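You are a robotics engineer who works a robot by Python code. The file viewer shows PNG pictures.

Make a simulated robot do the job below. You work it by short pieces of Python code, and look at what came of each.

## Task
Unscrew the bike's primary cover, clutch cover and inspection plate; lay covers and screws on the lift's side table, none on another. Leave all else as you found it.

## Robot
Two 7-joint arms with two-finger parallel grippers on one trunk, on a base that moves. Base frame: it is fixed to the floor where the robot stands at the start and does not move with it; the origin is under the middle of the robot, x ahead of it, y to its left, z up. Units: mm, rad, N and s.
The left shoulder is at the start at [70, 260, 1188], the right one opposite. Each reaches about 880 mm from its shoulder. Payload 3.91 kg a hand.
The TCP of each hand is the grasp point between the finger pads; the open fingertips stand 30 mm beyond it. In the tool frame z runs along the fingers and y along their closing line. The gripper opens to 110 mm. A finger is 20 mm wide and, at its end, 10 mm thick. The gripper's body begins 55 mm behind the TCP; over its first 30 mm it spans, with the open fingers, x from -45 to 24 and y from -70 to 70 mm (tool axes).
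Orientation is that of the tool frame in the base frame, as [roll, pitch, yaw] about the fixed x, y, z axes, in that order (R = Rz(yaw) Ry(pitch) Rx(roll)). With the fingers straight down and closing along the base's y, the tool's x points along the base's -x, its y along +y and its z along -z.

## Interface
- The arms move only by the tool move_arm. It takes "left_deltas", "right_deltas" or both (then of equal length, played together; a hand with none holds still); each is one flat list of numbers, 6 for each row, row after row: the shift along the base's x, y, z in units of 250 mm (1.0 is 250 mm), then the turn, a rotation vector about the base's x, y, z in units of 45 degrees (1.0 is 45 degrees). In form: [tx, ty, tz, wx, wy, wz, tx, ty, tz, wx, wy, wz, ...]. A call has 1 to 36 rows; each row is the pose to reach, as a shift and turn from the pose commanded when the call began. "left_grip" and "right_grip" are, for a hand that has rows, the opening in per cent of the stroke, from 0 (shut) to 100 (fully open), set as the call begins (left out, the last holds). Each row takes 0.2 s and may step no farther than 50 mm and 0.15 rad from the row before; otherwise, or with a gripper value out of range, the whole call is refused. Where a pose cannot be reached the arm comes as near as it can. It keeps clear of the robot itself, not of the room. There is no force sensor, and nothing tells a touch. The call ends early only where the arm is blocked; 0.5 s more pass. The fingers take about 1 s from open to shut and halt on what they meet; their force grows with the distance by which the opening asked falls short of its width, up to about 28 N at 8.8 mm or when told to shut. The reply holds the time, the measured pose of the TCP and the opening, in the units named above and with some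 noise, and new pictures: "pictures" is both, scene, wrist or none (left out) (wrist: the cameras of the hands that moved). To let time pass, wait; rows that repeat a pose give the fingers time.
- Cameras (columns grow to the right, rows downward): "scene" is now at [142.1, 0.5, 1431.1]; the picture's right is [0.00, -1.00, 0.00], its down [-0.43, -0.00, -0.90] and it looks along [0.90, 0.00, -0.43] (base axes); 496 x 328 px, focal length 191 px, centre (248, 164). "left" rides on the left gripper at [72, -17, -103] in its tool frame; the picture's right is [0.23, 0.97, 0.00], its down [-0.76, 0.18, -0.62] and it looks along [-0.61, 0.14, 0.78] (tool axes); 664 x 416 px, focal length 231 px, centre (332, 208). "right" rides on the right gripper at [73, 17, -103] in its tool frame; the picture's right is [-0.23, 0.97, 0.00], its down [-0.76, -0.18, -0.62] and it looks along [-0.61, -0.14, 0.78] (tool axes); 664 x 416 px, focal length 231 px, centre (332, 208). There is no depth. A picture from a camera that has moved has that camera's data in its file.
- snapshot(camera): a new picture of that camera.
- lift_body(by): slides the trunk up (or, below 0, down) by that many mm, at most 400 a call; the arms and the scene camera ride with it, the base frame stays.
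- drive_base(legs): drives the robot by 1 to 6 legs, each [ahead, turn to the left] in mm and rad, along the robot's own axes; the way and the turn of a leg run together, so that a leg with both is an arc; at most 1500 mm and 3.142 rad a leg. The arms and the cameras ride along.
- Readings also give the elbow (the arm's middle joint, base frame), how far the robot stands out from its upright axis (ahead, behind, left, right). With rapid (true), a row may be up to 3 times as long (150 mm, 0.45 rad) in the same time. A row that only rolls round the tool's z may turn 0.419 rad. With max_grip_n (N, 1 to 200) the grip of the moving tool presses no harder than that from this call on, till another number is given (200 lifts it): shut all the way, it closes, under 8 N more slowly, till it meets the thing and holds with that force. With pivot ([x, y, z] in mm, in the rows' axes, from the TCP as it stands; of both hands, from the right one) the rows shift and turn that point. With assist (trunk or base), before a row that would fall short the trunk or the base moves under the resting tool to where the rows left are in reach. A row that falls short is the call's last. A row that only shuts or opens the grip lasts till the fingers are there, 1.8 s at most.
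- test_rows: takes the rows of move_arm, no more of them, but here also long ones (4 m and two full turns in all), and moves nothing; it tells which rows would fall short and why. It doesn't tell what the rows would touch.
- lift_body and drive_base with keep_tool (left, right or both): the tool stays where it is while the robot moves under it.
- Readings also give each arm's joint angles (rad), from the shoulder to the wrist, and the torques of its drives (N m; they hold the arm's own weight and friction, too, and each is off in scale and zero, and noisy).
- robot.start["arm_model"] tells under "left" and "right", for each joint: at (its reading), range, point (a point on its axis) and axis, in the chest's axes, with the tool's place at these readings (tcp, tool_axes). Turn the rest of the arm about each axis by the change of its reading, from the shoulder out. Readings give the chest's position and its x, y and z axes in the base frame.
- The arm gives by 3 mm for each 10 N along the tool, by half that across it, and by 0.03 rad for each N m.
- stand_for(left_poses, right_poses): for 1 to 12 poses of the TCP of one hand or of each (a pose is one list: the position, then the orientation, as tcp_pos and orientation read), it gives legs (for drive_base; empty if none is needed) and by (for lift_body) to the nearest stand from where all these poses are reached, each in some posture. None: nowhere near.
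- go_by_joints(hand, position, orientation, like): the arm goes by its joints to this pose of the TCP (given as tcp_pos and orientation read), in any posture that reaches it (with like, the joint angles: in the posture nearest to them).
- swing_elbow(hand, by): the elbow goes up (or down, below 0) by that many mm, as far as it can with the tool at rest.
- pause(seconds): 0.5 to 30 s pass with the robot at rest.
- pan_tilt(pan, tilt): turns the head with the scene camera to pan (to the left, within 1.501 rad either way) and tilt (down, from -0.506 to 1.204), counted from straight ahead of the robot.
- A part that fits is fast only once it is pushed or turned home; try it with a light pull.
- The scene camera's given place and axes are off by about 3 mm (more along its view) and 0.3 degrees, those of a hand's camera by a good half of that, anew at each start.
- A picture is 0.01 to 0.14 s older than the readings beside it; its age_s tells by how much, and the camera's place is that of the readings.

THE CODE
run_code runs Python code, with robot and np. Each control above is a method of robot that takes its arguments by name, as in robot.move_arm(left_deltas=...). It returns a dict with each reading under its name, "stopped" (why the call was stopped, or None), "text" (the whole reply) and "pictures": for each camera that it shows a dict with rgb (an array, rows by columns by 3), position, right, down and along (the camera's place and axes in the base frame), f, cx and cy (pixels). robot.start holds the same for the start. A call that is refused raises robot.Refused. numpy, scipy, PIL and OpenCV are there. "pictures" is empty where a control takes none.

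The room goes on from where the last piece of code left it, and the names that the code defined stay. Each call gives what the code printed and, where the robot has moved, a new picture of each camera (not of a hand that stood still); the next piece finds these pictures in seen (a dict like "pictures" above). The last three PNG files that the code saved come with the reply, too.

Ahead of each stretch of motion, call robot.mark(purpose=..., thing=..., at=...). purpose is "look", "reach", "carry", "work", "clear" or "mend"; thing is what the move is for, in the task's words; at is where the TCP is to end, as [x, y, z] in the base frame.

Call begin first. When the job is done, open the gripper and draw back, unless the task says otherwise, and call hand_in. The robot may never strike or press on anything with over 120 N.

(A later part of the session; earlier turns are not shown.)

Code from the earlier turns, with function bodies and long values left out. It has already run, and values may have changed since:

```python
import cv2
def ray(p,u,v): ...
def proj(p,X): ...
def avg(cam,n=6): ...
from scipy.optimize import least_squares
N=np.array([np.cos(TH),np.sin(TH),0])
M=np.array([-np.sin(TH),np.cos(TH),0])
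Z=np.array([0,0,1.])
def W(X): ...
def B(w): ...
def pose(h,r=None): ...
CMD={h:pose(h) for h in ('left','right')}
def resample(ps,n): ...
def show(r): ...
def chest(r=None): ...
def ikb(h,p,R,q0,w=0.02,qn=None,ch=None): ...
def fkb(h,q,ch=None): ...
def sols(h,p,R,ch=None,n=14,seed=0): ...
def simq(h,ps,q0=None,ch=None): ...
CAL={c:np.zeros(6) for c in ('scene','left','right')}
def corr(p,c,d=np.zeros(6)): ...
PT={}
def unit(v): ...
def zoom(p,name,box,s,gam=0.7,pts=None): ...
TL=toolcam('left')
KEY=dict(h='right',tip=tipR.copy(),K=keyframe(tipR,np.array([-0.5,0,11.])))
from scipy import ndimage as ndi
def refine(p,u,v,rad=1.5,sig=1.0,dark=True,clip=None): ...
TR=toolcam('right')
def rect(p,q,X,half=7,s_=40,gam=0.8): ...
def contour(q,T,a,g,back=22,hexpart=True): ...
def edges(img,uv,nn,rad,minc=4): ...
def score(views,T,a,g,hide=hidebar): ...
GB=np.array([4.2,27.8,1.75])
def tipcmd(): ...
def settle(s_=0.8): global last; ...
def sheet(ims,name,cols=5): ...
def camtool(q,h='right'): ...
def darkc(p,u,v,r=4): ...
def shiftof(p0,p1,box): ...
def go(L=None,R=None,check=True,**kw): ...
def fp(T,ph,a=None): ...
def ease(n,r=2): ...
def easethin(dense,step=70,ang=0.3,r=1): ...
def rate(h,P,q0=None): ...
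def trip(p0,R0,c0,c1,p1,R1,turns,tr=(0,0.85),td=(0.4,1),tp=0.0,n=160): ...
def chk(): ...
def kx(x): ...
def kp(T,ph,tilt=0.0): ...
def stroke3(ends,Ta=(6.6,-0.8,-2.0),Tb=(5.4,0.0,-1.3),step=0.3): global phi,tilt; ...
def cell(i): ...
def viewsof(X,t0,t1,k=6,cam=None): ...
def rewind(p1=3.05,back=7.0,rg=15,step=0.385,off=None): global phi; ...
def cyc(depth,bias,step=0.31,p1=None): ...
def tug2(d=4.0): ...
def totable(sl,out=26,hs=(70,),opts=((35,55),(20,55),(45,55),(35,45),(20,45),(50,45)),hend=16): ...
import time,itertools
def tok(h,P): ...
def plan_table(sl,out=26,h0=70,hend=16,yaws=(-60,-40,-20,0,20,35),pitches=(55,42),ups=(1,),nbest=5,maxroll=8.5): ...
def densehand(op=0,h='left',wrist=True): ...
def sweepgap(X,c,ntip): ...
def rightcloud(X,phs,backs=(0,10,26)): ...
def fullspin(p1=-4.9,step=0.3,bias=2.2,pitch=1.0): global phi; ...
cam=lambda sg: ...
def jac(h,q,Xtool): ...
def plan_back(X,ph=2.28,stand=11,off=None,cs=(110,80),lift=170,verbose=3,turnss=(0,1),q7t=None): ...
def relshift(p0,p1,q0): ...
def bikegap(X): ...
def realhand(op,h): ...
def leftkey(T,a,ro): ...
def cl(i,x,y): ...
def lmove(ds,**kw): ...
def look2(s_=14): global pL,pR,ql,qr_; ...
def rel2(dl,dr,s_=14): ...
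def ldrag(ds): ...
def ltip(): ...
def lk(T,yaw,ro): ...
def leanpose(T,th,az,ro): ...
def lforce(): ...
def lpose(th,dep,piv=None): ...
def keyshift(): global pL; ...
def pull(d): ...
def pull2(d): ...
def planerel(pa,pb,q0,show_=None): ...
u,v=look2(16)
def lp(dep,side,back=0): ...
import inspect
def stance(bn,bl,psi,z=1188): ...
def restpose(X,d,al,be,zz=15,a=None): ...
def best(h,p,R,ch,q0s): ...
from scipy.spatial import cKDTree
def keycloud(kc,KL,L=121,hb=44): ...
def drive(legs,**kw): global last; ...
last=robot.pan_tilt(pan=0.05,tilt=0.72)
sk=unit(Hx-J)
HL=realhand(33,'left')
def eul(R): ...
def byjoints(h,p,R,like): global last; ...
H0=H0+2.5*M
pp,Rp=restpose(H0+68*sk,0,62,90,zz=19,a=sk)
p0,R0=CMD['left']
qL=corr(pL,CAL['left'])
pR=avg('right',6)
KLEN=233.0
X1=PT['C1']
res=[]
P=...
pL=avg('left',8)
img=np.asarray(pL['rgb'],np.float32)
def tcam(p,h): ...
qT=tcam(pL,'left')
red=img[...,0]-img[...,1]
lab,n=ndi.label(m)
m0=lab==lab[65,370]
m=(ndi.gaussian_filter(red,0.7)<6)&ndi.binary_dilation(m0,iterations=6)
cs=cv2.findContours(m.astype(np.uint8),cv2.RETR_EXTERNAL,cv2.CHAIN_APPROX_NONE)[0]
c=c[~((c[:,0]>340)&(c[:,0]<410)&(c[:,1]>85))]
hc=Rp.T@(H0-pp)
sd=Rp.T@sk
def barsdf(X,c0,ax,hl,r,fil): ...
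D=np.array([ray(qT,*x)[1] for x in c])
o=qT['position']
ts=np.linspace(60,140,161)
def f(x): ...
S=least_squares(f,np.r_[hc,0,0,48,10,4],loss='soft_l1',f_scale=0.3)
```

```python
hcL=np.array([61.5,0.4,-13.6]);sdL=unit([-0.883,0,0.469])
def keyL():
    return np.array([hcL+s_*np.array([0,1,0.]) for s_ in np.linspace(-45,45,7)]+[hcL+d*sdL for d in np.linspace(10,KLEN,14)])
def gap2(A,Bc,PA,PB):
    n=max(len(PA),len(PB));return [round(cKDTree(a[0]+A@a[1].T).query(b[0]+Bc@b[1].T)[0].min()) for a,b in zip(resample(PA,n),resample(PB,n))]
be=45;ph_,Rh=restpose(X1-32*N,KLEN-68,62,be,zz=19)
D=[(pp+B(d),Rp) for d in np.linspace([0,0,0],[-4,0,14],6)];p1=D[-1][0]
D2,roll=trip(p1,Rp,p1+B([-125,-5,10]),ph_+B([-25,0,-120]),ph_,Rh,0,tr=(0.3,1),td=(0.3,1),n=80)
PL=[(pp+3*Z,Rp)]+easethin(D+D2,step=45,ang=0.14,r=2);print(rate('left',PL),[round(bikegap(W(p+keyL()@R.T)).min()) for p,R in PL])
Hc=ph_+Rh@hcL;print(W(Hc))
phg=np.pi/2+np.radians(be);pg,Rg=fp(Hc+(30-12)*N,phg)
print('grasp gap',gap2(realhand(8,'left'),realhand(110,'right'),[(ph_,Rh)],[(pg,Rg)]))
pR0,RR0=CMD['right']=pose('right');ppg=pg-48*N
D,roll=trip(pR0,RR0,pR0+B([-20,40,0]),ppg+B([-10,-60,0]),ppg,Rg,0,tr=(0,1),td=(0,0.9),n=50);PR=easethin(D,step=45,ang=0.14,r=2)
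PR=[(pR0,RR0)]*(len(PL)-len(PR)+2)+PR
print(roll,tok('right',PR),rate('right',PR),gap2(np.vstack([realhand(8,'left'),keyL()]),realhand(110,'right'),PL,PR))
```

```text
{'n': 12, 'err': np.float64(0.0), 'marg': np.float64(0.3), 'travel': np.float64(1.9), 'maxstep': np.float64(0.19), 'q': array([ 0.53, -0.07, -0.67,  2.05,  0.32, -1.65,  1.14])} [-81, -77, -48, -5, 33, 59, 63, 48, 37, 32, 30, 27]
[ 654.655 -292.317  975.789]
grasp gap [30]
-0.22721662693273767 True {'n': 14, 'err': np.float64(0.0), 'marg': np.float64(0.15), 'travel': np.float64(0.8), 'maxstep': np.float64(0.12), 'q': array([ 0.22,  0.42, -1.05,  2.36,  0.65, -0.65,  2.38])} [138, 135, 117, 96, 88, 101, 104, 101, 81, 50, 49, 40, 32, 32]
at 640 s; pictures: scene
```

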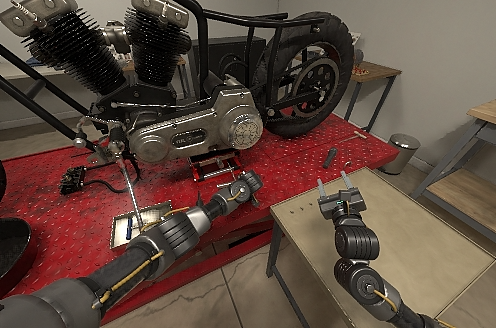

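```python
robot.mark(purpose='carry',thing='5 mm key to the clutch cover screw',at=[float(x) for x in ph_])
go(L=PL,R=PR,rg=100);settle(0.5)
pL=avg('left',8);pR=avg('right',8);qL=corr(pL,CAL['left']);qR=corr(pR,CAL['right'])
pt,Rt=camtool(qL,'left');pts=[pt+Rt@k for k in keyL()[[0,3,6,-1]]]+[X1]
zoom(pR,'a.png',(180,40,500,280),3.2,pts=[proj(qR,x) for x in pts]);zoom(pL,'b.png',(200,0,540,260),3,pts=[proj(qL,x) for x in pts])
```

```text
t=643.5 stopped=None
 left W=[ 716.6 -280.   988.2] err=[1.2 0.7 0.2] rot=[ 0.001 -0.003 -0.002] grip=7.7 q=[ 0.54 -0.06 -0.68  2.05  0.36 -1.65  1.12]
 right W=[ 593.2 -290.4  976.5] err=[-1.4  1.9  0.7] rot=[ 0.005 -0.001 -0.002] grip=109.8 q=[ 0.21  0.41 -1.04  2.36  0.65 -0.65  2.37]
at 644 s; pictures: scene, right, left, a.png, b.png
```

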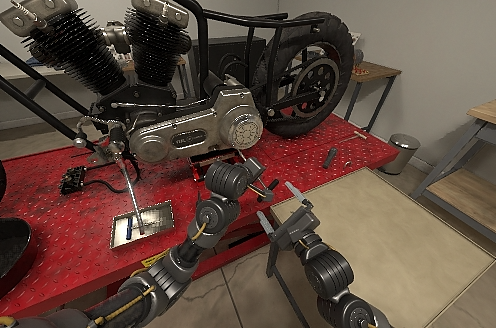

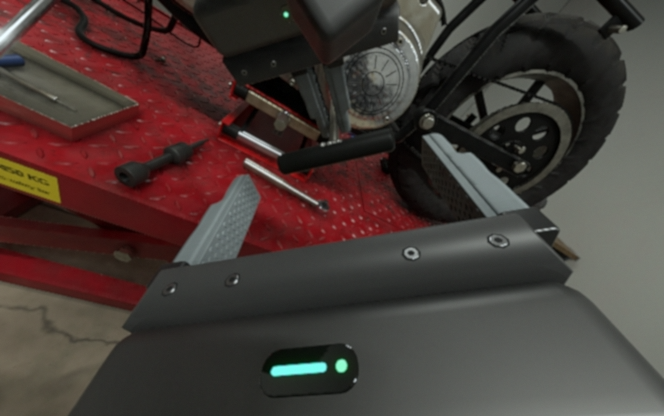

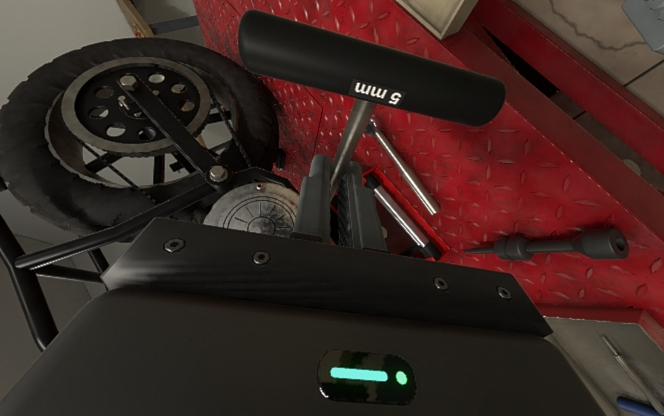

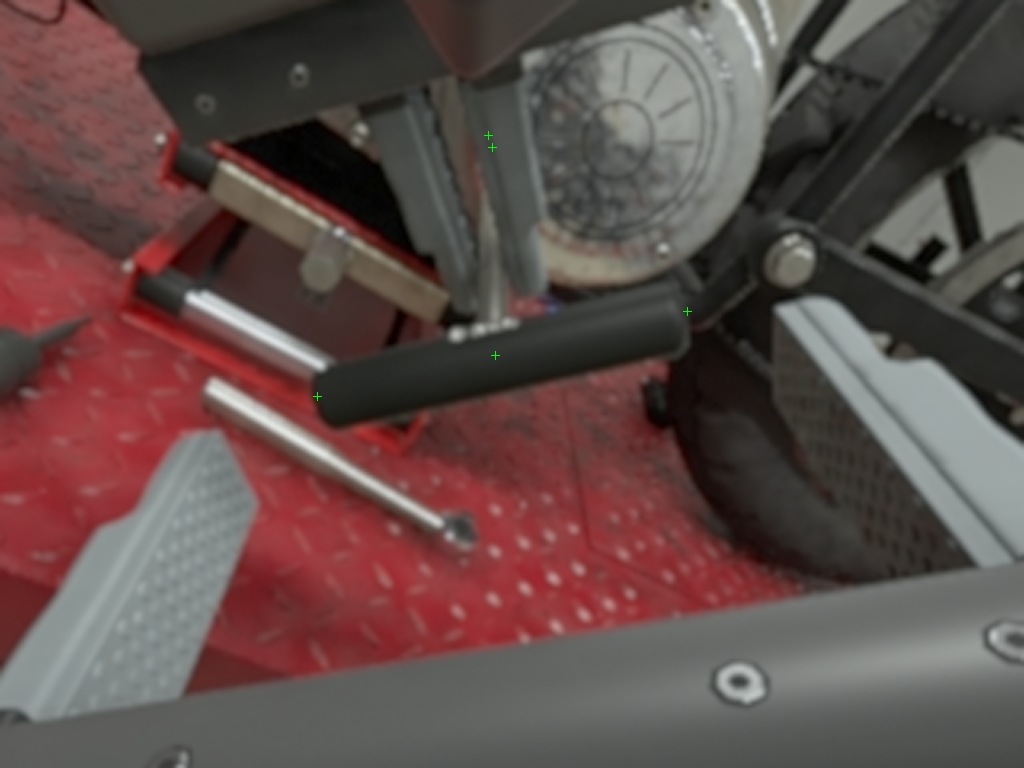

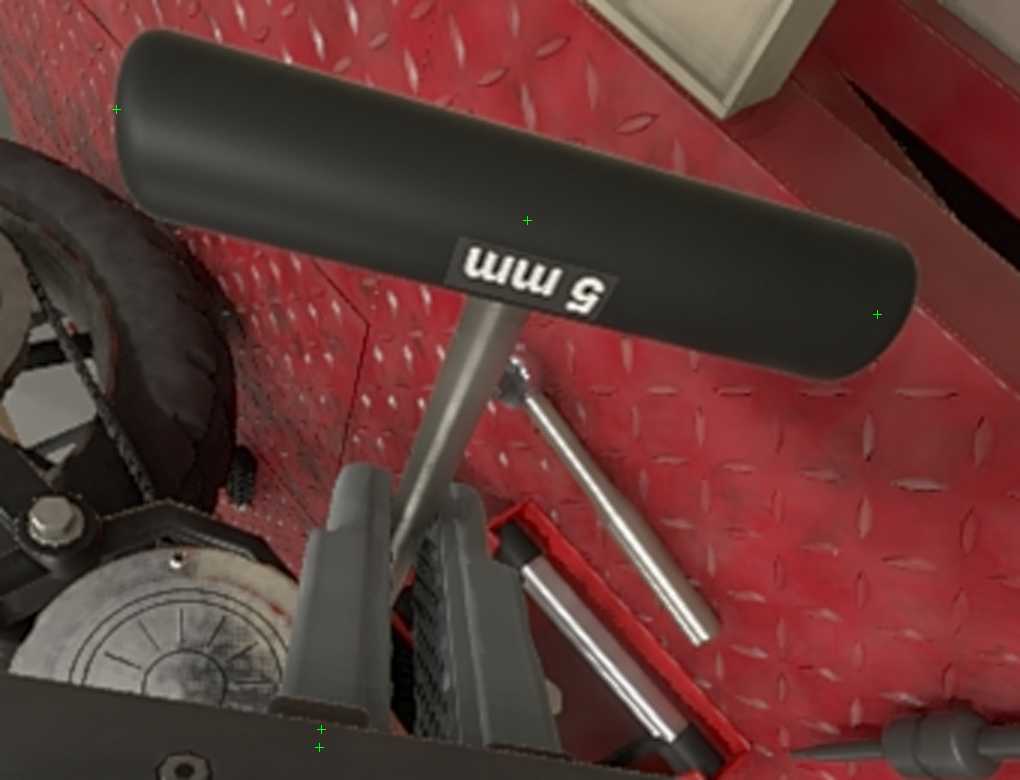

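```python
robot.mark(purpose='reach',thing='5 mm key handle',at=[float(x) for x in pg])
pg=pg+B([1.5,-0.8,-0.3])
go(R=[(pg-d*N,Rg) for d in (34,14,3,0)],quiet=True)
go(R=[CMD['right']],rg=0)
pR=avg('right',6);zoom(pR,'a.png',(140,40,540,280),2.6)
pL=avg('left',6);zoom(pL,'b.png',(160,0,600,260),2.4)
```

```text
t=646.4 stopped=None
 left W=[ 716.4 -280.4  989. ] err=[1.  0.2 1. ] rot=[-0.002  0.003 -0.003] grip=7.7 q=[ 0.54 -0.06 -0.68  2.05  0.36 -1.65  1.11]
 right W=[ 645.7 -292.4  976.8] err=[1.6 0.7 1.3] rot=[0.001 0.004 0.001] grip=89.2 q=[ 0.33  0.36 -1.03  2.22  0.58 -0.67  2.49]
at 646 s; pictures: scene, right, a.png, b.png
```

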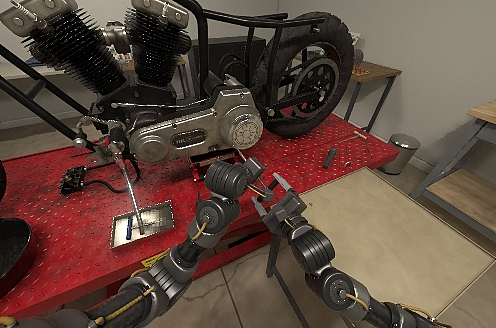

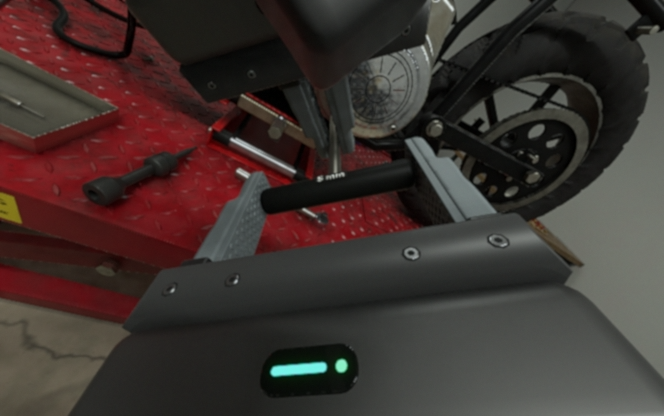

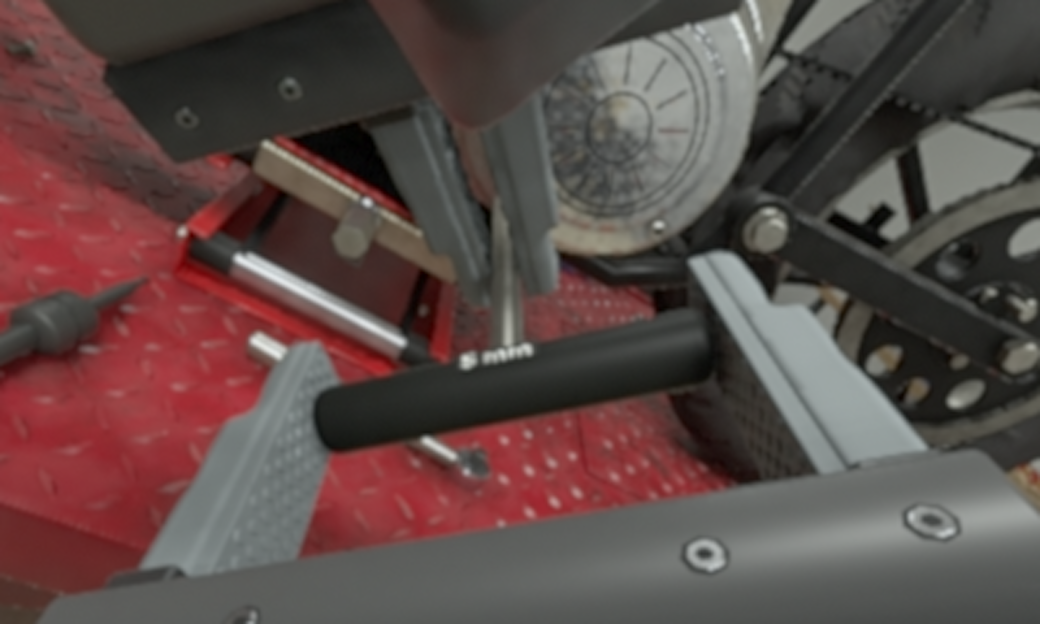

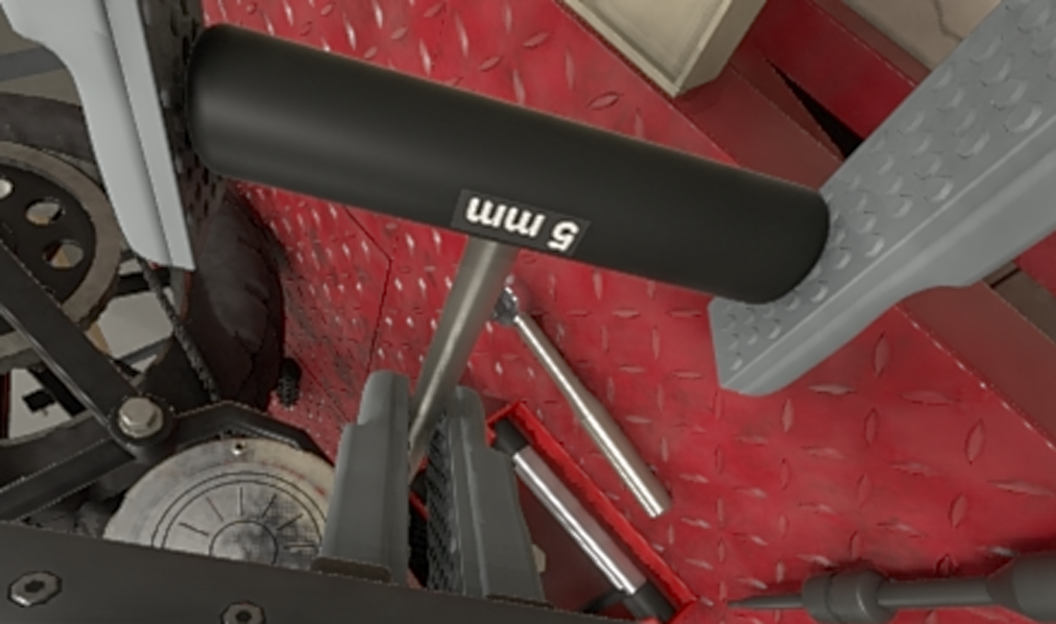

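```python
pR0_=pR
robot.mark(purpose='reach',thing='key shaft near its tip, to steady it',at=[float(x) for x in restpose(X1,42,60,10)[0]])
p,R=CMD['left'];go(L=[(p,R),(p+6*N,R),(p+25*N,R)],lg=25,quiet=True)
pR=avg('right',6);zoom(pR,'a.png',(140,40,540,280),2.6);print(shiftof(pR0_,pR,(305,168,360,200)));show(last)
pL=avg('left',6);zoom(pL,'b.png',(160,0,600,260),2.4)
```

```text
(array([ 0.055, -0.11 ]), 0.9884935321500611)
t=647.9 stopped=None
 left W=[ 742.  -281.1  989. ] err=[ 1.7 -0.4  1. ] rot=[-0.002  0.003 -0.005] grip=27.7 q=[ 0.52 -0.12 -0.56  2.    0.37 -1.62  0.97]
 right W=[ 645.7 -292.5  976.9] err=[1.6 0.6 1.4] rot=[ 0.001  0.004 -0.001] grip=89.2 q=[ 0.33  0.36 -1.03  2.22  0.58 -0.67  2.49]
at 648 s; pictures: scene, left, a.png, b.png
```

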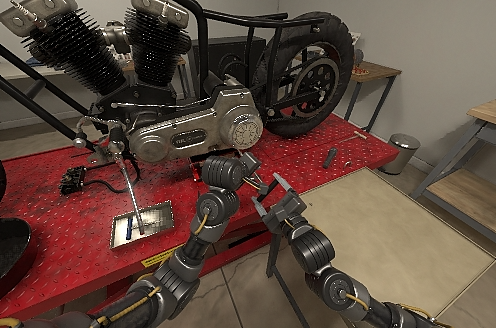

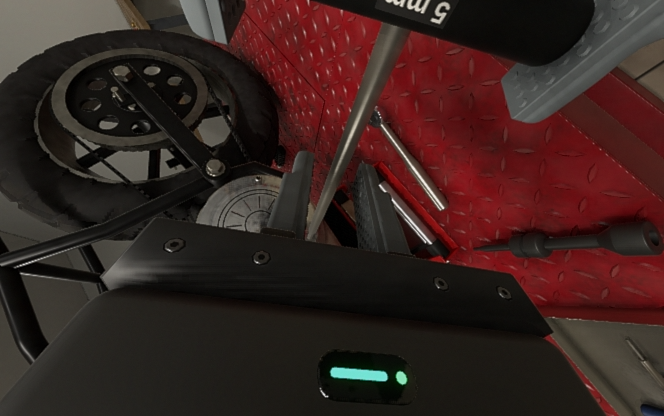

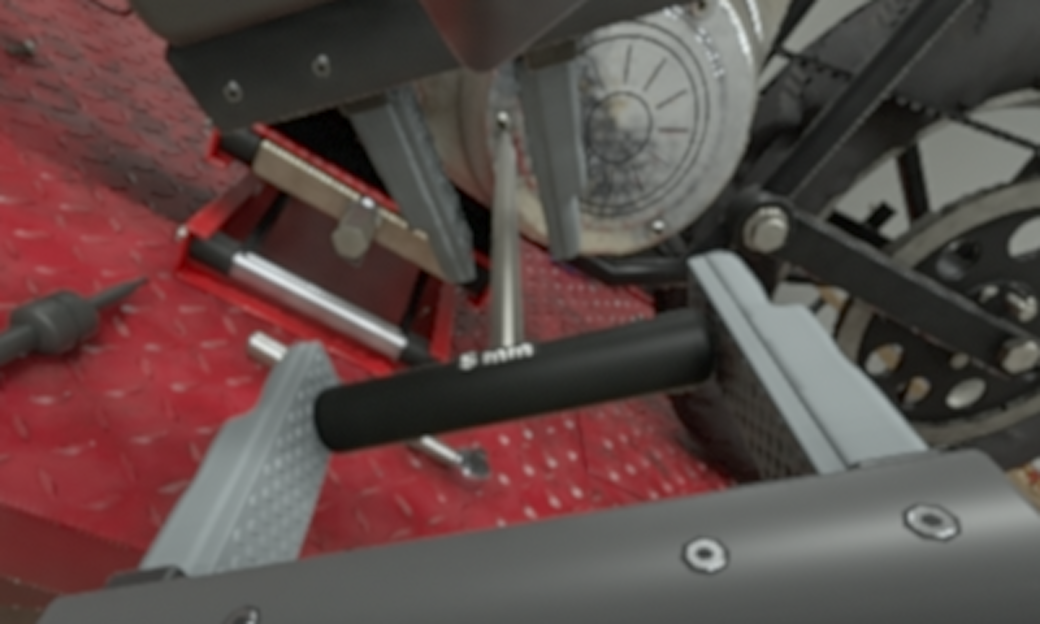

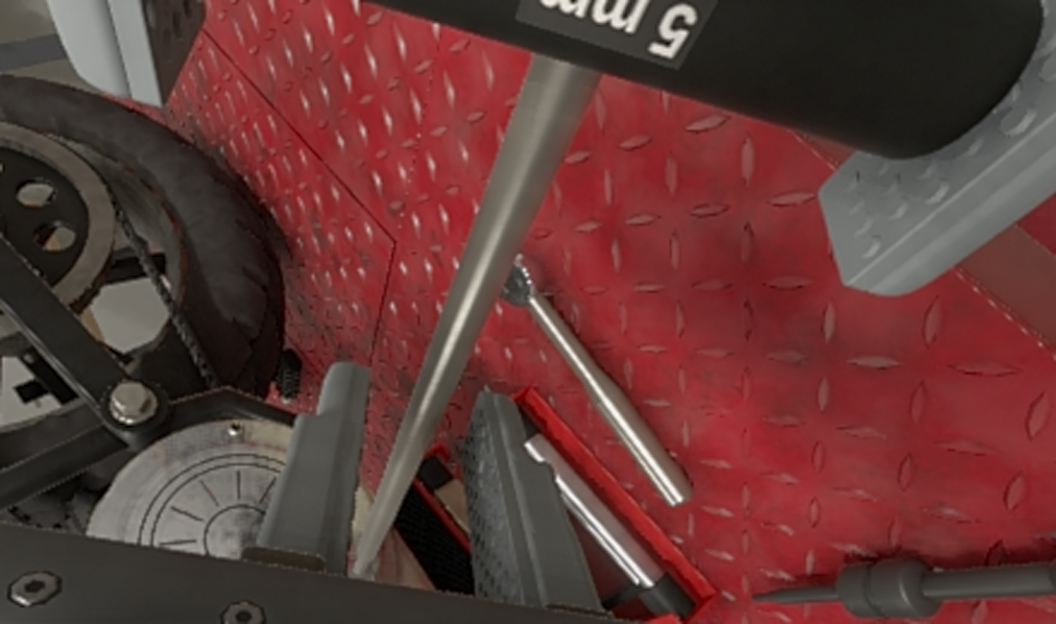

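```python
KEYblue=dict(KEY)
KEY.update(tip=np.array([0,0,245.0]),ctr=np.array([0,0,12.0]),K=np.eye(3),L=233.0,now=np.array([0,0,245.0]))
CUR='C1';AX=N.copy();TD=M.copy()
def restpath(X,d,al,be,zz,yo,cur,n=40):
    """slide the left along the shaft from cur=(d,al,be,zz,yo) to the new values"""
    out=[]
    for t in np.linspace(0,1,n):
        v=np.array(cur)*(1-t)+np.array([d,al,be,zz,yo])*t;p,R=restpose(X,v[0],v[1],v[2],zz=v[3]);out.append((p-v[4]*R[:,1],R))
    return out
LC=(32+KLEN-68-25,62,45,19,0);LN=(32,58,10,12,5)
PL=easethin(restpath(X1,*LN,LC),step=40,ang=0.14,r=1);print(rate('left',PL),tok('left',PL))
T0=tipcmd();PR=[kp(T0+(X1-12*N-T0)*t,phg+(2.75-phg)*t) for t in ease(len(PL),1)];print(rate('right',PR),W(T0))
print(gap2(realhand(40,'left'),realhand(90,'right'),PL,PR),[round(bikegap(W(p+realhand(40,'left')@R.T)).min()) for p,R in PL])
go(L=PL,R=PR,lg=35);phi=2.75;tilt=0;LC=LN;settle(0.5)
pL=avg('left',12);pR=avg('right',12);qL=corr(pL,CAL['left']);qR=corr(pR,CAL['right'])
u=proj(qL,X1);print(u,np.linalg.norm(X1-qL['position']));zoom(pL,'a.png',(int(u[0])-35,int(u[1])-55,int(u[0])+45,int(u[1])+25),12,pts=[u,proj(qL,tipcmd())])
u=proj(qR,X1);zoom(pR,'b.png',(int(u[0])-30,int(u[1])-20,int(u[0])+30,int(u[1])+40),12,pts=[u,proj(qR,tipcmd())])
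```

```text
{'n': 6, 'err': np.float64(0.0), 'marg': np.float64(0.0), 'travel': np.float64(2.1), 'maxstep': np.float64(0.61), 'q': array([ 0.53, -0.36,  0.34,  1.61, -0.72, -0.8 ,  1.4 ])} False
{'n': 6, 'err': np.float64(0.0), 'marg': np.float64(0.12), 'travel': np.float64(0.4), 'maxstep': np.float64(0.09), 'q': array([ 0.36,  0.33, -1.01,  2.16,  0.53, -0.66,  2.93])} [ 889.155 -293.117  975.489]
[50, 56, 44, 45, 53, 59] [137, 109, 80, 51, 22, 8]
left hand would fall short: row 2, 3, 4, 5, 6 (row 2: the arm would meet the robot's body; short by 29.0 mm and 0.122 rad; another posture of the arm reaches the last pose; with assist the robot looks for a place from which the rows are in reach)
Traceback (most recent call last):
  File "code349", line 14, in <module>
    go(L=PL,R=PR,lg=35);phi=2.75;tilt=0;LC=LN;settle(0.5)
    ~~^^^^^^^^^^^^^^^^^
  File "code134", line 11, in go
    if 'every row is in reach' not in t: print(t[:600]);raise RuntimeError('not in reach; nothing moved')
                                                        ^^^^^^^^^^^^^^^^^^^^^^^^^^^^^^^^^^^^^^^^^^^^^^^^^
RuntimeError: not in reach; nothing moved
at 648 s; pictures: scene
```

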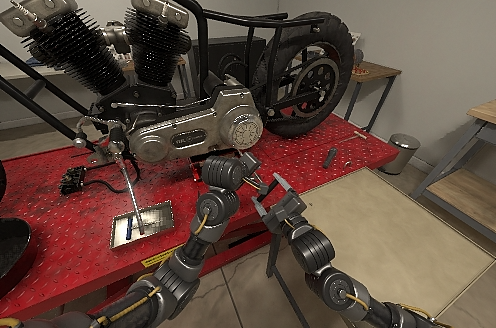

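```python
def restpath2(X,new,cur,lag=0.0,n=40):
    out=[];new=np.array(new,float);cur=np.array(cur,float)
    for t in np.linspace(0,1,n):
        v=cur*(1-t)+new*t;u=np.clip((t-lag)/(1-lag),0,1);v[2]=cur[2]*(1-u)+new[2]*u;p,R=restpose(X,v[0],v[1],v[2],zz=v[3]);out.append((p-v[4]*R[:,1],R))
    return out
print(last['left_joint angles'],W(last['left_elbow']))
for be,lag,al in itertools.product((10,25,45),(0,0.6),(58,)):
    P=easethin(restpath2(X1,(32,al,be,12,5),LC,lag),step=40,ang=0.14,r=1);print(be,lag,tok('left',P),rate('left',P))
```

```text
[0.517, -0.124, -0.557, 2.002, 0.367, -1.621, 0.972] [560.532  21.105 880.   ]
10 0 False {'n': 6, 'err': np.float64(0.0), 'marg': np.float64(0.0), 'travel': np.float64(2.1), 'maxstep': np.float64(0.61), 'q': array([ 0.53, -0.36,  0.34,  1.61, -0.72, -0.8 ,  1.4 ])}
10 0.6 False {'n': 8, 'err': np.float64(0.0), 'marg': np.float64(0.0), 'travel': np.float64(2.1), 'maxstep': np.float64(0.41), 'q': array([ 0.54, -0.4 ,  0.4 ,  1.61, -0.74, -0.82,  1.35])}
25 0 False {'n': 5, 'err': np.float64(0.0), 'marg': np.float64(0.0), 'travel': np.float64(1.8), 'maxstep': np.float64(0.61), 'q': array([ 0.58, -0.4 ,  0.28,  1.65, -0.54, -1.1 ,  1.18])}
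25 0.6 False {'n': 6, 'err': np.float64(0.0), 'marg': np.float64(0.0), 'travel': np.float64(1.7), 'maxstep': np.float64(0.39), 'q': array([ 0.58, -0.4 ,  0.29,  1.65, -0.54, -1.1 ,  1.16])}
45 0 False {'n': 5, 'err': np.float64(0.0), 'marg': np.float64(0.11), 'travel': np.float64(0.8), 'maxstep': np.float64(0.13), 'q': array([ 0.66, -0.3 , -0.08,  1.61,  0.2 , -1.38,  0.68])}
45 0.6 False {'n': 5, 'err': np.float64(0.0), 'marg': np.float64(0.11), 'travel': np.float64(0.8), 'maxstep': np.float64(0.13), 'q': array([ 0.66, -0.3 , -0.08,  1.61,  0.2 , -1.38,  0.68])}
at 648 s; pictures: scene
```

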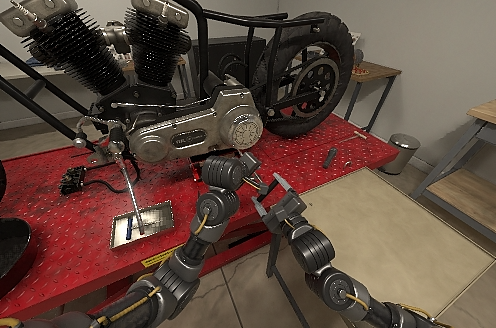

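```python
last=robot.swing_elbow(hand='left',by=45);show(last);print(W(last['left_elbow']))
for be,lag,al in itertools.product((0,10,25),(0,),(58,)):
    P=easethin(restpath2(X1,(32,al,be,12,5),LC,lag),step=40,ang=0.14,r=1);print(be,lag,tok('left',P),rate('left',P))
```

```text
t=649.4 stopped=None
 left W=[ 742.2 -280.8  988.7] err=[ 1.8 -0.1  0.7] rot=[-0.001  0.001 -0.003] grip=27.7 q=[ 0.71  0.   -0.92  1.96  1.21 -1.68  0.56]
 right W=[ 645.3 -292.   976.7] err=[1.1 1.1 1.2] rot=[0.001 0.004 0.001] grip=89.2 q=[ 0.34  0.37 -1.05  2.22  0.6  -0.67  2.49]
[623.045  31.893 918.1  ]
0 0 False {'n': 7, 'err': np.float64(0.1), 'marg': np.float64(0.0), 'travel': np.float64(3.5), 'maxstep': np.float64(1.51), 'q': array([ 0.49, -0.36,  0.37,  1.56, -0.75, -0.59,  1.46])}
10 0 False {'n': 6, 'err': np.float64(0.1), 'marg': np.float64(0.0), 'travel': np.float64(3.2), 'maxstep': np.float64(1.42), 'q': array([ 0.52, -0.37,  0.34,  1.61, -0.72, -0.8 ,  1.39])}
25 0 False {'n': 5, 'err': np.float64(0.0), 'marg': np.float64(0.0), 'travel': np.float64(2.8), 'maxstep': np.float64(0.81), 'q': array([ 0.58, -0.4 ,  0.28,  1.65, -0.54, -1.1 ,  1.18])}
at 649 s; pictures: scene
```

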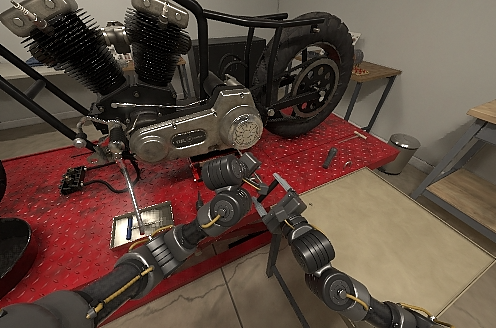

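```python
for be in (45,35):
  D=restpath2(X1,(32,58,be,12,5),LC,0,n=15)
  for (p,R),(q,e,er) in zip(D,simq('left',D)): print(be,W(p).round(),q.round(2),W(fkb('left',q)[2][3]).round())
for be in (0,10,25,45):
  p,R=restpose(X1,32,58,be,zz=12);print(be,[(round(m,2),q.round(1),e.round()) for m,q,e in sols('left',p,R,n=8)[:3]])
```

```text
45 [ 740. -281.  988.] [ 0.72  0.   -0.92  1.95  1.21 -1.67  0.57] [626.  31. 918.]
45 [ 750. -281.  988.] [ 0.7  -0.03 -0.86  1.92  1.21 -1.66  0.49] [616.  24. 914.]
45 [ 761. -282.  988.] [ 0.68 -0.07 -0.79  1.9   1.2  -1.63  0.42] [606.  15. 911.]
45 [ 771. -282.  988.] [ 0.66 -0.11 -0.71  1.87  1.19 -1.61  0.35] [595.   6. 910.]
45 [ 781. -283.  988.] [ 0.65 -0.15 -0.64  1.84  1.16 -1.58  0.29] [585.  -5. 909.]
45 [ 791. -284.  988.] [ 0.64 -0.19 -0.56  1.82  1.13 -1.55  0.23] [574. -15. 910.]
45 [ 801. -284.  987.] [ 0.63 -0.24 -0.49  1.79  1.09 -1.52  0.19] [565. -26. 912.]
45 [ 812. -285.  987.] [ 0.63 -0.28 -0.41  1.76  1.05 -1.5   0.15] [556. -36. 915.]
45 [ 822. -285.  987.] [ 0.63 -0.32 -0.34  1.74  1.   -1.47  0.12] [550. -46. 919.]
45 [ 832. -286.  987.] [ 0.63 -0.35 -0.27  1.71  0.96 -1.44  0.1 ] [545. -54. 924.]
45 [ 842. -287.  987.] [ 0.64 -0.38 -0.21  1.68  0.91 -1.41  0.08] [542. -62. 929.]
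45 [ 852. -287.  987.] [ 0.66 -0.4  -0.15  1.66  0.86 -1.39  0.08] [541. -68. 934.]
45 [ 862. -288.  987.] [ 0.66 -0.4  -0.11  1.64  0.75 -1.38  0.15] [543. -68. 936.]
45 [ 873. -288.  987.] [ 0.67 -0.4  -0.07  1.61  0.66 -1.36  0.2 ] [546. -69. 938.]
45 [ 883. -289.  987.] [ 0.69 -0.4  -0.04  1.59  0.59 -1.35  0.24] [550. -70. 941.]
35 [ 740. -281.  988.] [ 0.72  0.   -0.92  1.95  1.21 -1.67  0.57] [626.  31. 918.]
35 [ 750. -281.  988.] [ 0.68 -0.04 -0.83  1.93  1.21 -1.64  0.47] [610.  22. 911.]
35 [ 761. -282.  988.] [ 0.64 -0.1  -0.74  1.9   1.2  -1.6   0.37] [592.   9. 905.]
35 [ 771. -282.  987.] [ 0.61 -0.17 -0.63  1.88  1.16 -1.56  0.28] [572.  -5. 902.]
35 [ 781. -282.  987.] [ 0.58 -0.24 -0.51  1.86  1.11 -1.52  0.2 ] [551. -21. 901.]
35 [ 791. -283.  987.] [ 0.56 -0.32 -0.4   1.84  1.04 -1.47  0.13] [532. -38. 904.]
35 [ 801. -283.  987.] [ 0.55 -0.39 -0.29  1.83  0.97 -1.43  0.09] [516. -54. 910.]
35 [ 812. -284.  987.] [ 0.53 -0.4  -0.2   1.82  0.67 -1.42  0.29] [509. -52. 906.]
35 [ 822. -284.  987.] [ 0.51 -0.4  -0.12  1.82  0.38 -1.4   0.51] [508. -49. 903.]
35 [ 832. -285.  986.] [ 0.52 -0.4  -0.05  1.8   0.17 -1.38  0.66] [510. -49. 904.]
35 [ 842. -285.  986.] [ 0.53 -0.4   0.    1.77  0.04 -1.36  0.75] [515. -49. 906.]
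35 [ 852. -286.  986.] [ 0.55 -0.4   0.05  1.74 -0.05 -1.33  0.8 ] [520. -50. 909.]
35 [ 862. -286.  986.] [ 0.57 -0.4   0.09  1.71 -0.11 -1.31  0.84] [525. -52. 912.]
35 [ 873. -287.  986.] [ 0.59 -0.4   0.13  1.68 -0.15 -1.28  0.86] [530. -53. 916.]
35 [ 883. -287.  986.] [ 0.61 -0.4   0.16  1.65 -0.18 -1.26  0.87] [535. -55. 920.]
0 [(np.float64(0.68), array([ 0.6,  0.3, -0.6,  1.6, -0.1, -0.4,  2.1]), array([646., 147., 897.])), (np.float64(0.59), array([ 0.5,  0.2, -0.4,  1.6, -0.2, -0.4,  2. ]), array([622., 127., 882.])), (np.float64(0.34), array([ 0.5, -0.1, -0.1,  1.6, -0.5, -0.4,  1.8]), array([566.,  64., 865.]))]
10 [(np.float64(0.72), array([ 0.7,  0.3, -0.6,  1.6, -0.2, -0.6,  2.2]), array([667., 150., 916.])), (np.float64(0.64), array([ 0.6,  0.2, -0.5,  1.6, -0.3, -0.6,  2.1]), array([646., 132., 899.])), (np.float64(0.33), array([ 0.5, -0.1, -0.1,  1.6, -0.5, -0.7,  1.7]), array([576.,  54., 874.]))]
25 [(np.float64(0.71), array([ 0.8,  0.3, -0.6,  1.7, -0.5, -0.8,  2.2]), array([691., 133., 943.])), (np.float64(0.67), array([ 0.7,  0.3, -0.6,  1.7, -0.5, -0.8,  2.2]), array([682., 125., 934.])), (np.float64(0.18), array([ 0.6, -0.2,  0.1,  1.6, -0.6, -1. ,  1.5]), array([564.,   1., 894.]))]
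45 [(np.float64(0.44), array([ 0.9,  0.2, -0.5,  1.5, -1. , -1.1,  2.4]), array([709.,  77., 985.])), (np.float64(0.23), array([ 0.7, -0.2, -0.1,  1.6, -0.5, -1.4,  1.4]), array([601.,  -3., 919.])), (np.float64(0.18), array([ 1.9,  0.2, -2.4,  1.6, -0.3, -0.5, -2.6]), array([ 748.,   55., 1303.]))]
at 649 s; pictures: none, as the robot has not moved
```

```python
q0=np.array(last['left_joint angles']);p,R=restpose(X1,32,58,10,zz=12);q1=sols('left',p,R,n=8)[0][1]
def shaftin(p,R):
    # where the key's axis crosses the left tool's x=0 plane
    o=R.T@(X1-p);d=R.T@N;t=-o[0]/d[0];return (o+t*d)[1:].round(),round(t)
for t in np.linspace(0,1,9):
    p_,R_,Pj=fkb('left',q0*(1-t)+q1*t);print(W(p_).round(),shaftin(p_,R_))
# via the null motion at the present pose
q=q0.copy();pc,Rc=CMD['left']
for q5 in (0.8,0.4,0,-0.3,-0.6):
    qn=q.copy();qn[6]+=q[4]-q5;qn[4]=q5;q,e,er=ikb('left',pc,Rc,qn,w=0.01);print(q.round(2),W(fkb('left',q)[2][3]).round())
    S=simq('left',restpath2(X1,(32,58,10,12,5),LC,0,n=15),q);print('   ->',S[-1][0].round(2),'min q2',round(min(s_[0][1] for s_ in S),2))
```

```text
[ 740. -279.  988.] (array([-1., 20.]), -172)
[ 782. -272.  995.] (array([-1., 35.]), -118)
[ 817. -267. 1004.] (array([ 5., 52.]), -69)
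[ 844. -267. 1012.] (array([15., 64.]), -29)
[ 865. -269. 1017.] (array([27., 64.]), -6)
[ 879. -274. 1017.] (array([33., 51.]), -1)
[ 886. -279. 1010.] (array([30., 33.]), -9)
[ 887. -283.  997.] (array([19., 19.]), -21)
[ 883. -283.  978.] (array([ 0., 12.]), -32)
[ 0.61 -0.05 -0.75  1.98  0.8  -1.64  0.76] [593.  31. 894.]
   -> [ 0.53 -0.37  0.35  1.61 -0.72 -0.8   1.39] min q2 -0.4
[ 0.53 -0.11 -0.58  2.    0.39 -1.62  0.97] [563.  25. 880.]
   -> [ 0.53 -0.37  0.35  1.61 -0.72 -0.8   1.39] min q2 -0.4
[ 0.48 -0.19 -0.42  2.   -0.01 -1.61  1.18] [538.  12. 875.]
   -> [ 0.53 -0.37  0.35  1.61 -0.72 -0.8   1.39] min q2 -0.4
[ 0.46 -0.25 -0.29  2.   -0.3  -1.62  1.34] [522.  -2. 877.]
   -> [ 0.53 -0.37  0.35  1.61 -0.72 -0.8   1.39] min q2 -0.4
[ 0.46 -0.32 -0.17  1.99 -0.6  -1.63  1.49] [509. -20. 883.]
   -> [ 0.51 -0.31  0.27  1.61 -0.69 -0.77  1.46] min q2 -0.34
at 649 s; pictures: none, as the robot has not moved
```

```python
p,R=restpose(X1,62,58,10,zz=12);q1=sols('left',p,R,n=8)[0][1];print(q1.round(2))
KR=np.array([[0,0,z] for z in np.arange(12,246,4.0)]+[[0,y,12] for y in np.arange(-45,46,5.0)])
pr,Rr=CMD['right'];tree=cKDTree(np.vstack([KR,realhand(90,'right')])@Rr.T+pr);HL=densehand(110,'left');g=[]
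for t in np.linspace(0,1,17):
    p_,R_,Pj=fkb('left',q0*(1-t)+q1*t);X=p_+HL@R_.T;g.append((round(tree.query(X)[0].min()),round(bikegap(W(X)).min())))
print(g)
if min(min(a) for a in g)>14:
    go(L=[CMD['left']],lg=100,quiet=True)
    byjoints('left',p,R,q1);LC=(62,58,10,12,0)
```

```text
[ 0.62  0.32 -0.69  1.74 -0.14 -0.62  2.15]
[(39, 153), (45, 130), (40, 110), (35, 93), (33, 78), (35, 65), (33, 54), (31, 46), (29, 39), (28, 33), (26, 27), (25, 22), (24, 21), (24, 22), (26, 25), (30, 32), (36, 38)]
None
t=652.8 stopped=None
 left W=[ 852.5 -283.9  977.7] err=[-0.4 -1.4 -0.2] rot=[ 0.002 -0.002 -0.   ] grip=109.9 q=[ 0.79  0.46 -1.02  1.74  0.04 -0.62  2.36]
 right W=[ 645.4 -292.1  976.8] err=[1.2 1.  1.3] rot=[0.001 0.004 0.001] grip=89.2 q=[ 0.34  0.36 -1.05  2.22  0.6  -0.68  2.49]
at 653 s; pictures: scene, left
```

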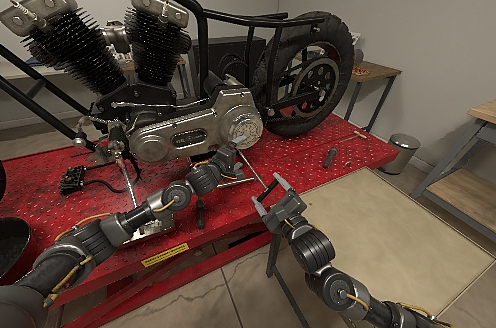

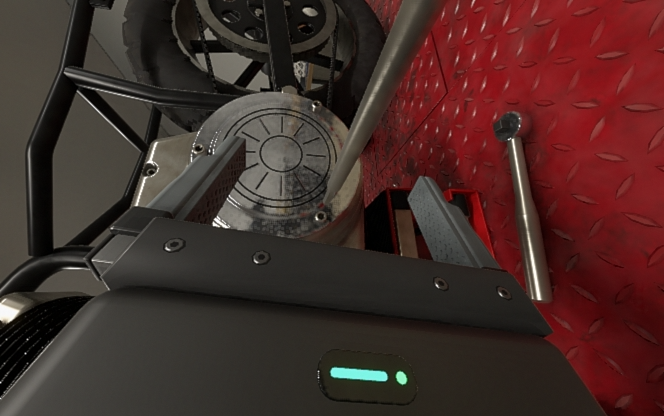

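```python
pLa=avg('left',10)
LN=(34,58,10,12,3)
PL=easethin(restpath2(X1,LN,LC),step=12,ang=0.14,r=1)
T0=tipcmd();PR=[kp(T0+(X1-12*N-T0)*t,phg+(2.75-phg)*t) for t in ease(max(5,len(PL)),1)]
robot.mark(purpose='reach',thing='clutch cover screw, with the 5 mm key',at=[float(x) for x in kp(X1,2.75)[0]])
go(L=PL,R=PR,lg=36);phi=2.75;tilt=0;LC=LN;settle(0.5)
pL=avg('left',12);pR=avg('right',12);qL=corr(pL,CAL['left']);qR=corr(pR,CAL['right'])
u=proj(qL,X1);print(u,np.linalg.norm(X1-qL['position']));zoom(pL,'a.png',(int(u[0])-35,int(u[1])-55,int(u[0])+45,int(u[1])+25),12,pts=[u,proj(qL,tipcmd())])
u=proj(qR,X1);zoom(pR,'b.png',(int(u[0])-30,int(u[1])-20,int(u[0])+30,int(u[1])+40),12,pts=[u,proj(qR,tipcmd())])
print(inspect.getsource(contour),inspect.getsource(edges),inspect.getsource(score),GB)
```

```text
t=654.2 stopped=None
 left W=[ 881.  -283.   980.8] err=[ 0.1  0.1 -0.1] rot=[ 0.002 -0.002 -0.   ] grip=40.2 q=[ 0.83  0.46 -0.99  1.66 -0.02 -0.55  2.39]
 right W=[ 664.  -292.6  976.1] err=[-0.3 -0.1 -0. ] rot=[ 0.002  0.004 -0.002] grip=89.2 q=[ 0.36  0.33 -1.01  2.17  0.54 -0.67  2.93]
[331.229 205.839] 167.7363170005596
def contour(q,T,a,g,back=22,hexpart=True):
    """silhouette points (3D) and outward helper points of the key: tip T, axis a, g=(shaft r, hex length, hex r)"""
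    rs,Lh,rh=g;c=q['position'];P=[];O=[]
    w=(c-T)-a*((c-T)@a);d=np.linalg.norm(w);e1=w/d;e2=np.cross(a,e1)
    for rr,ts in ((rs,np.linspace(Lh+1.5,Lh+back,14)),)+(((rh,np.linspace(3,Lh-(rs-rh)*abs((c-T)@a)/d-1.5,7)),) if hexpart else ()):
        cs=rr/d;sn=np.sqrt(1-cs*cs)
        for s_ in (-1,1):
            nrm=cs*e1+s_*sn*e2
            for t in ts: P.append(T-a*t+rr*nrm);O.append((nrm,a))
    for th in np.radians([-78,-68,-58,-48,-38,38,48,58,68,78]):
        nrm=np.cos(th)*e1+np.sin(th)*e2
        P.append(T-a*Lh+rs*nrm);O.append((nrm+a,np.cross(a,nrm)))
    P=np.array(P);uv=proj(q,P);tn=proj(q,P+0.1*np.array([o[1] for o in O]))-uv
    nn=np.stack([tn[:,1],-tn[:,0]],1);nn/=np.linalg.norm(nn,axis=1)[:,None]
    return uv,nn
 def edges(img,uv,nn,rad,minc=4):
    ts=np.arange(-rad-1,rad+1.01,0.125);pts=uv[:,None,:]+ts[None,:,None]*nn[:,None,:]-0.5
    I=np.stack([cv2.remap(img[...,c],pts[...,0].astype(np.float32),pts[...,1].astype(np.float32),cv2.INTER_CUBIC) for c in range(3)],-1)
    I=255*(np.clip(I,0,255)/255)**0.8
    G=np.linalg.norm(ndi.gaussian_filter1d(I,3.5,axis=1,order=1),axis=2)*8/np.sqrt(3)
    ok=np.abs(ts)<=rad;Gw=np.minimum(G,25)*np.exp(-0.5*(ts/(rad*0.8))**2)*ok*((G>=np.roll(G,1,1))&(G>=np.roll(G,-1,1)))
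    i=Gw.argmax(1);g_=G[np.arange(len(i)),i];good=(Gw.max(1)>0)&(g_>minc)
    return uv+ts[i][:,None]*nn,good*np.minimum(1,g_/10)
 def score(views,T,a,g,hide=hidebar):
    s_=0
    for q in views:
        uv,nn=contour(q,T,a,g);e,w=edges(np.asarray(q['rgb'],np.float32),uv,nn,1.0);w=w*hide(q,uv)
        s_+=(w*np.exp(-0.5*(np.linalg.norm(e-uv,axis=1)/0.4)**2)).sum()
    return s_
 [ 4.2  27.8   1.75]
at 655 s; pictures: scene, right, left, a.png, b.png
```

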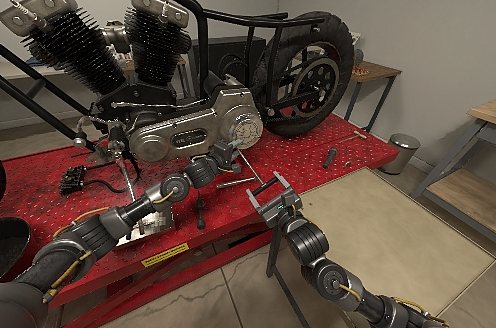

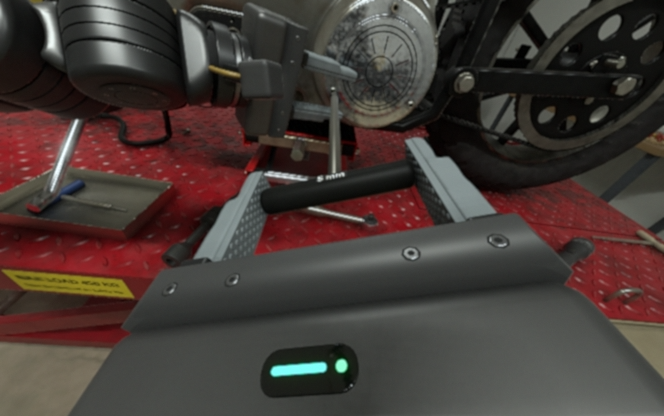

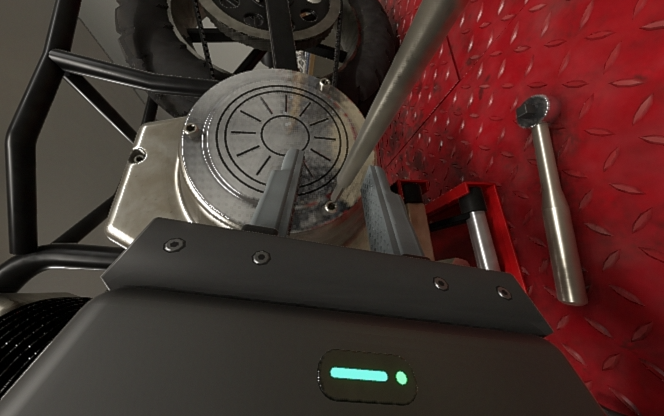

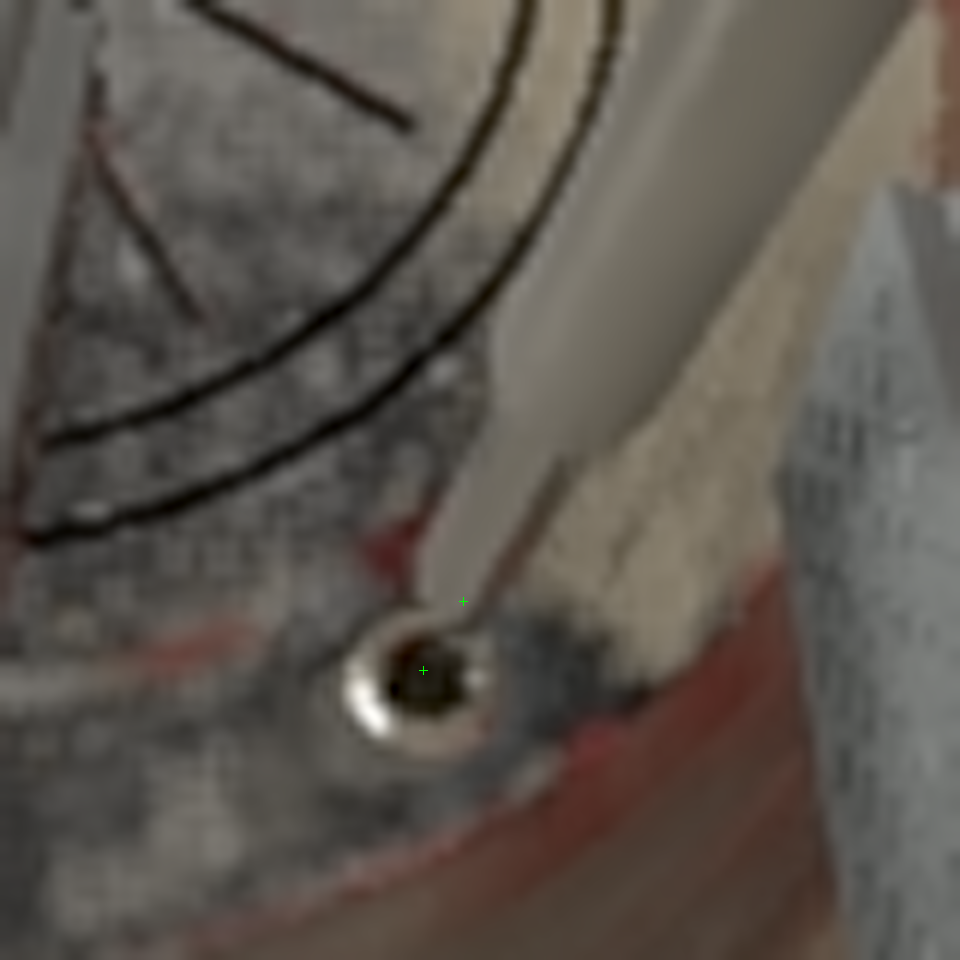

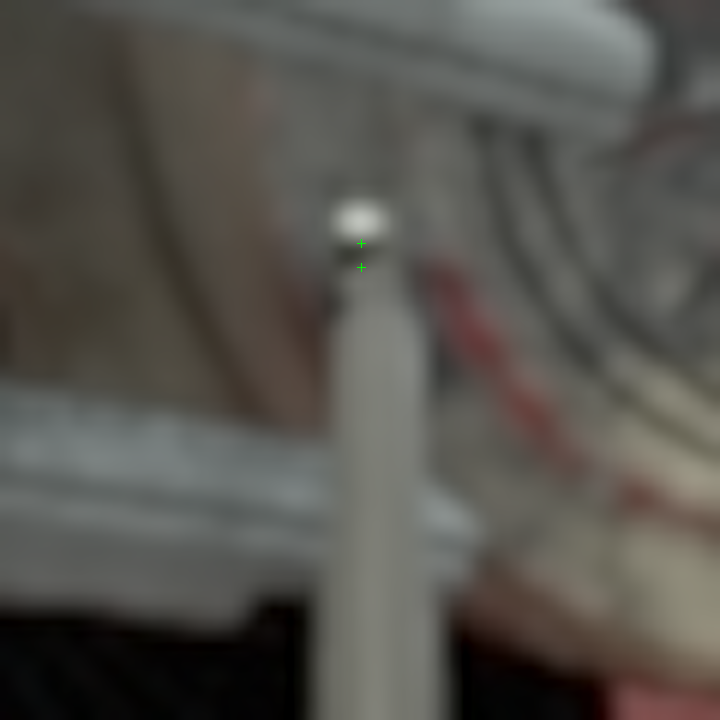

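```python
obs={k:[] for k in ('C1','C2','C3')}
for p in (pLa,pL):
    q=corr(p,CAL['left'])
    for k in obs:
        u=proj(q,PT[k]);c=darkc(p,*refine(p,*u,rad=3,sig=2.0 if k=='C1' else 1.5),r=6 if k=='C1' else 5);print(k,(c-u).round(2));obs[k].append((q,*c))
p=pR;q=corr(p,CAL['right'])
for k in ('C2','C3'):
    u=proj(q,PT[k]);c=refine(p,*u,rad=3,sig=1.1);print('R',k,(c-u).round(2))
ims=[rect(pLa,corr(pLa,CAL['left']),PT['C1'],9,25),rect(pL,qL,PT['C1'],9,25),rect(pL,qL,PT['C2'],9,25),rect(pL,qL,PT['C3'],9,25)];sheet(ims,'a.png',2)
```

```text
C1 [ 1.02 -0.29]
C2 [0.25 0.38]
C3 [ 1.7  -0.31]
C1 [0.15 0.68]
C2 [-1.34  0.3 ]
C3 [0.29 0.38]
R C2 [-0.12  1.12]
R C3 [1.25 0.88]
at 655 s; pictures: a.png
```

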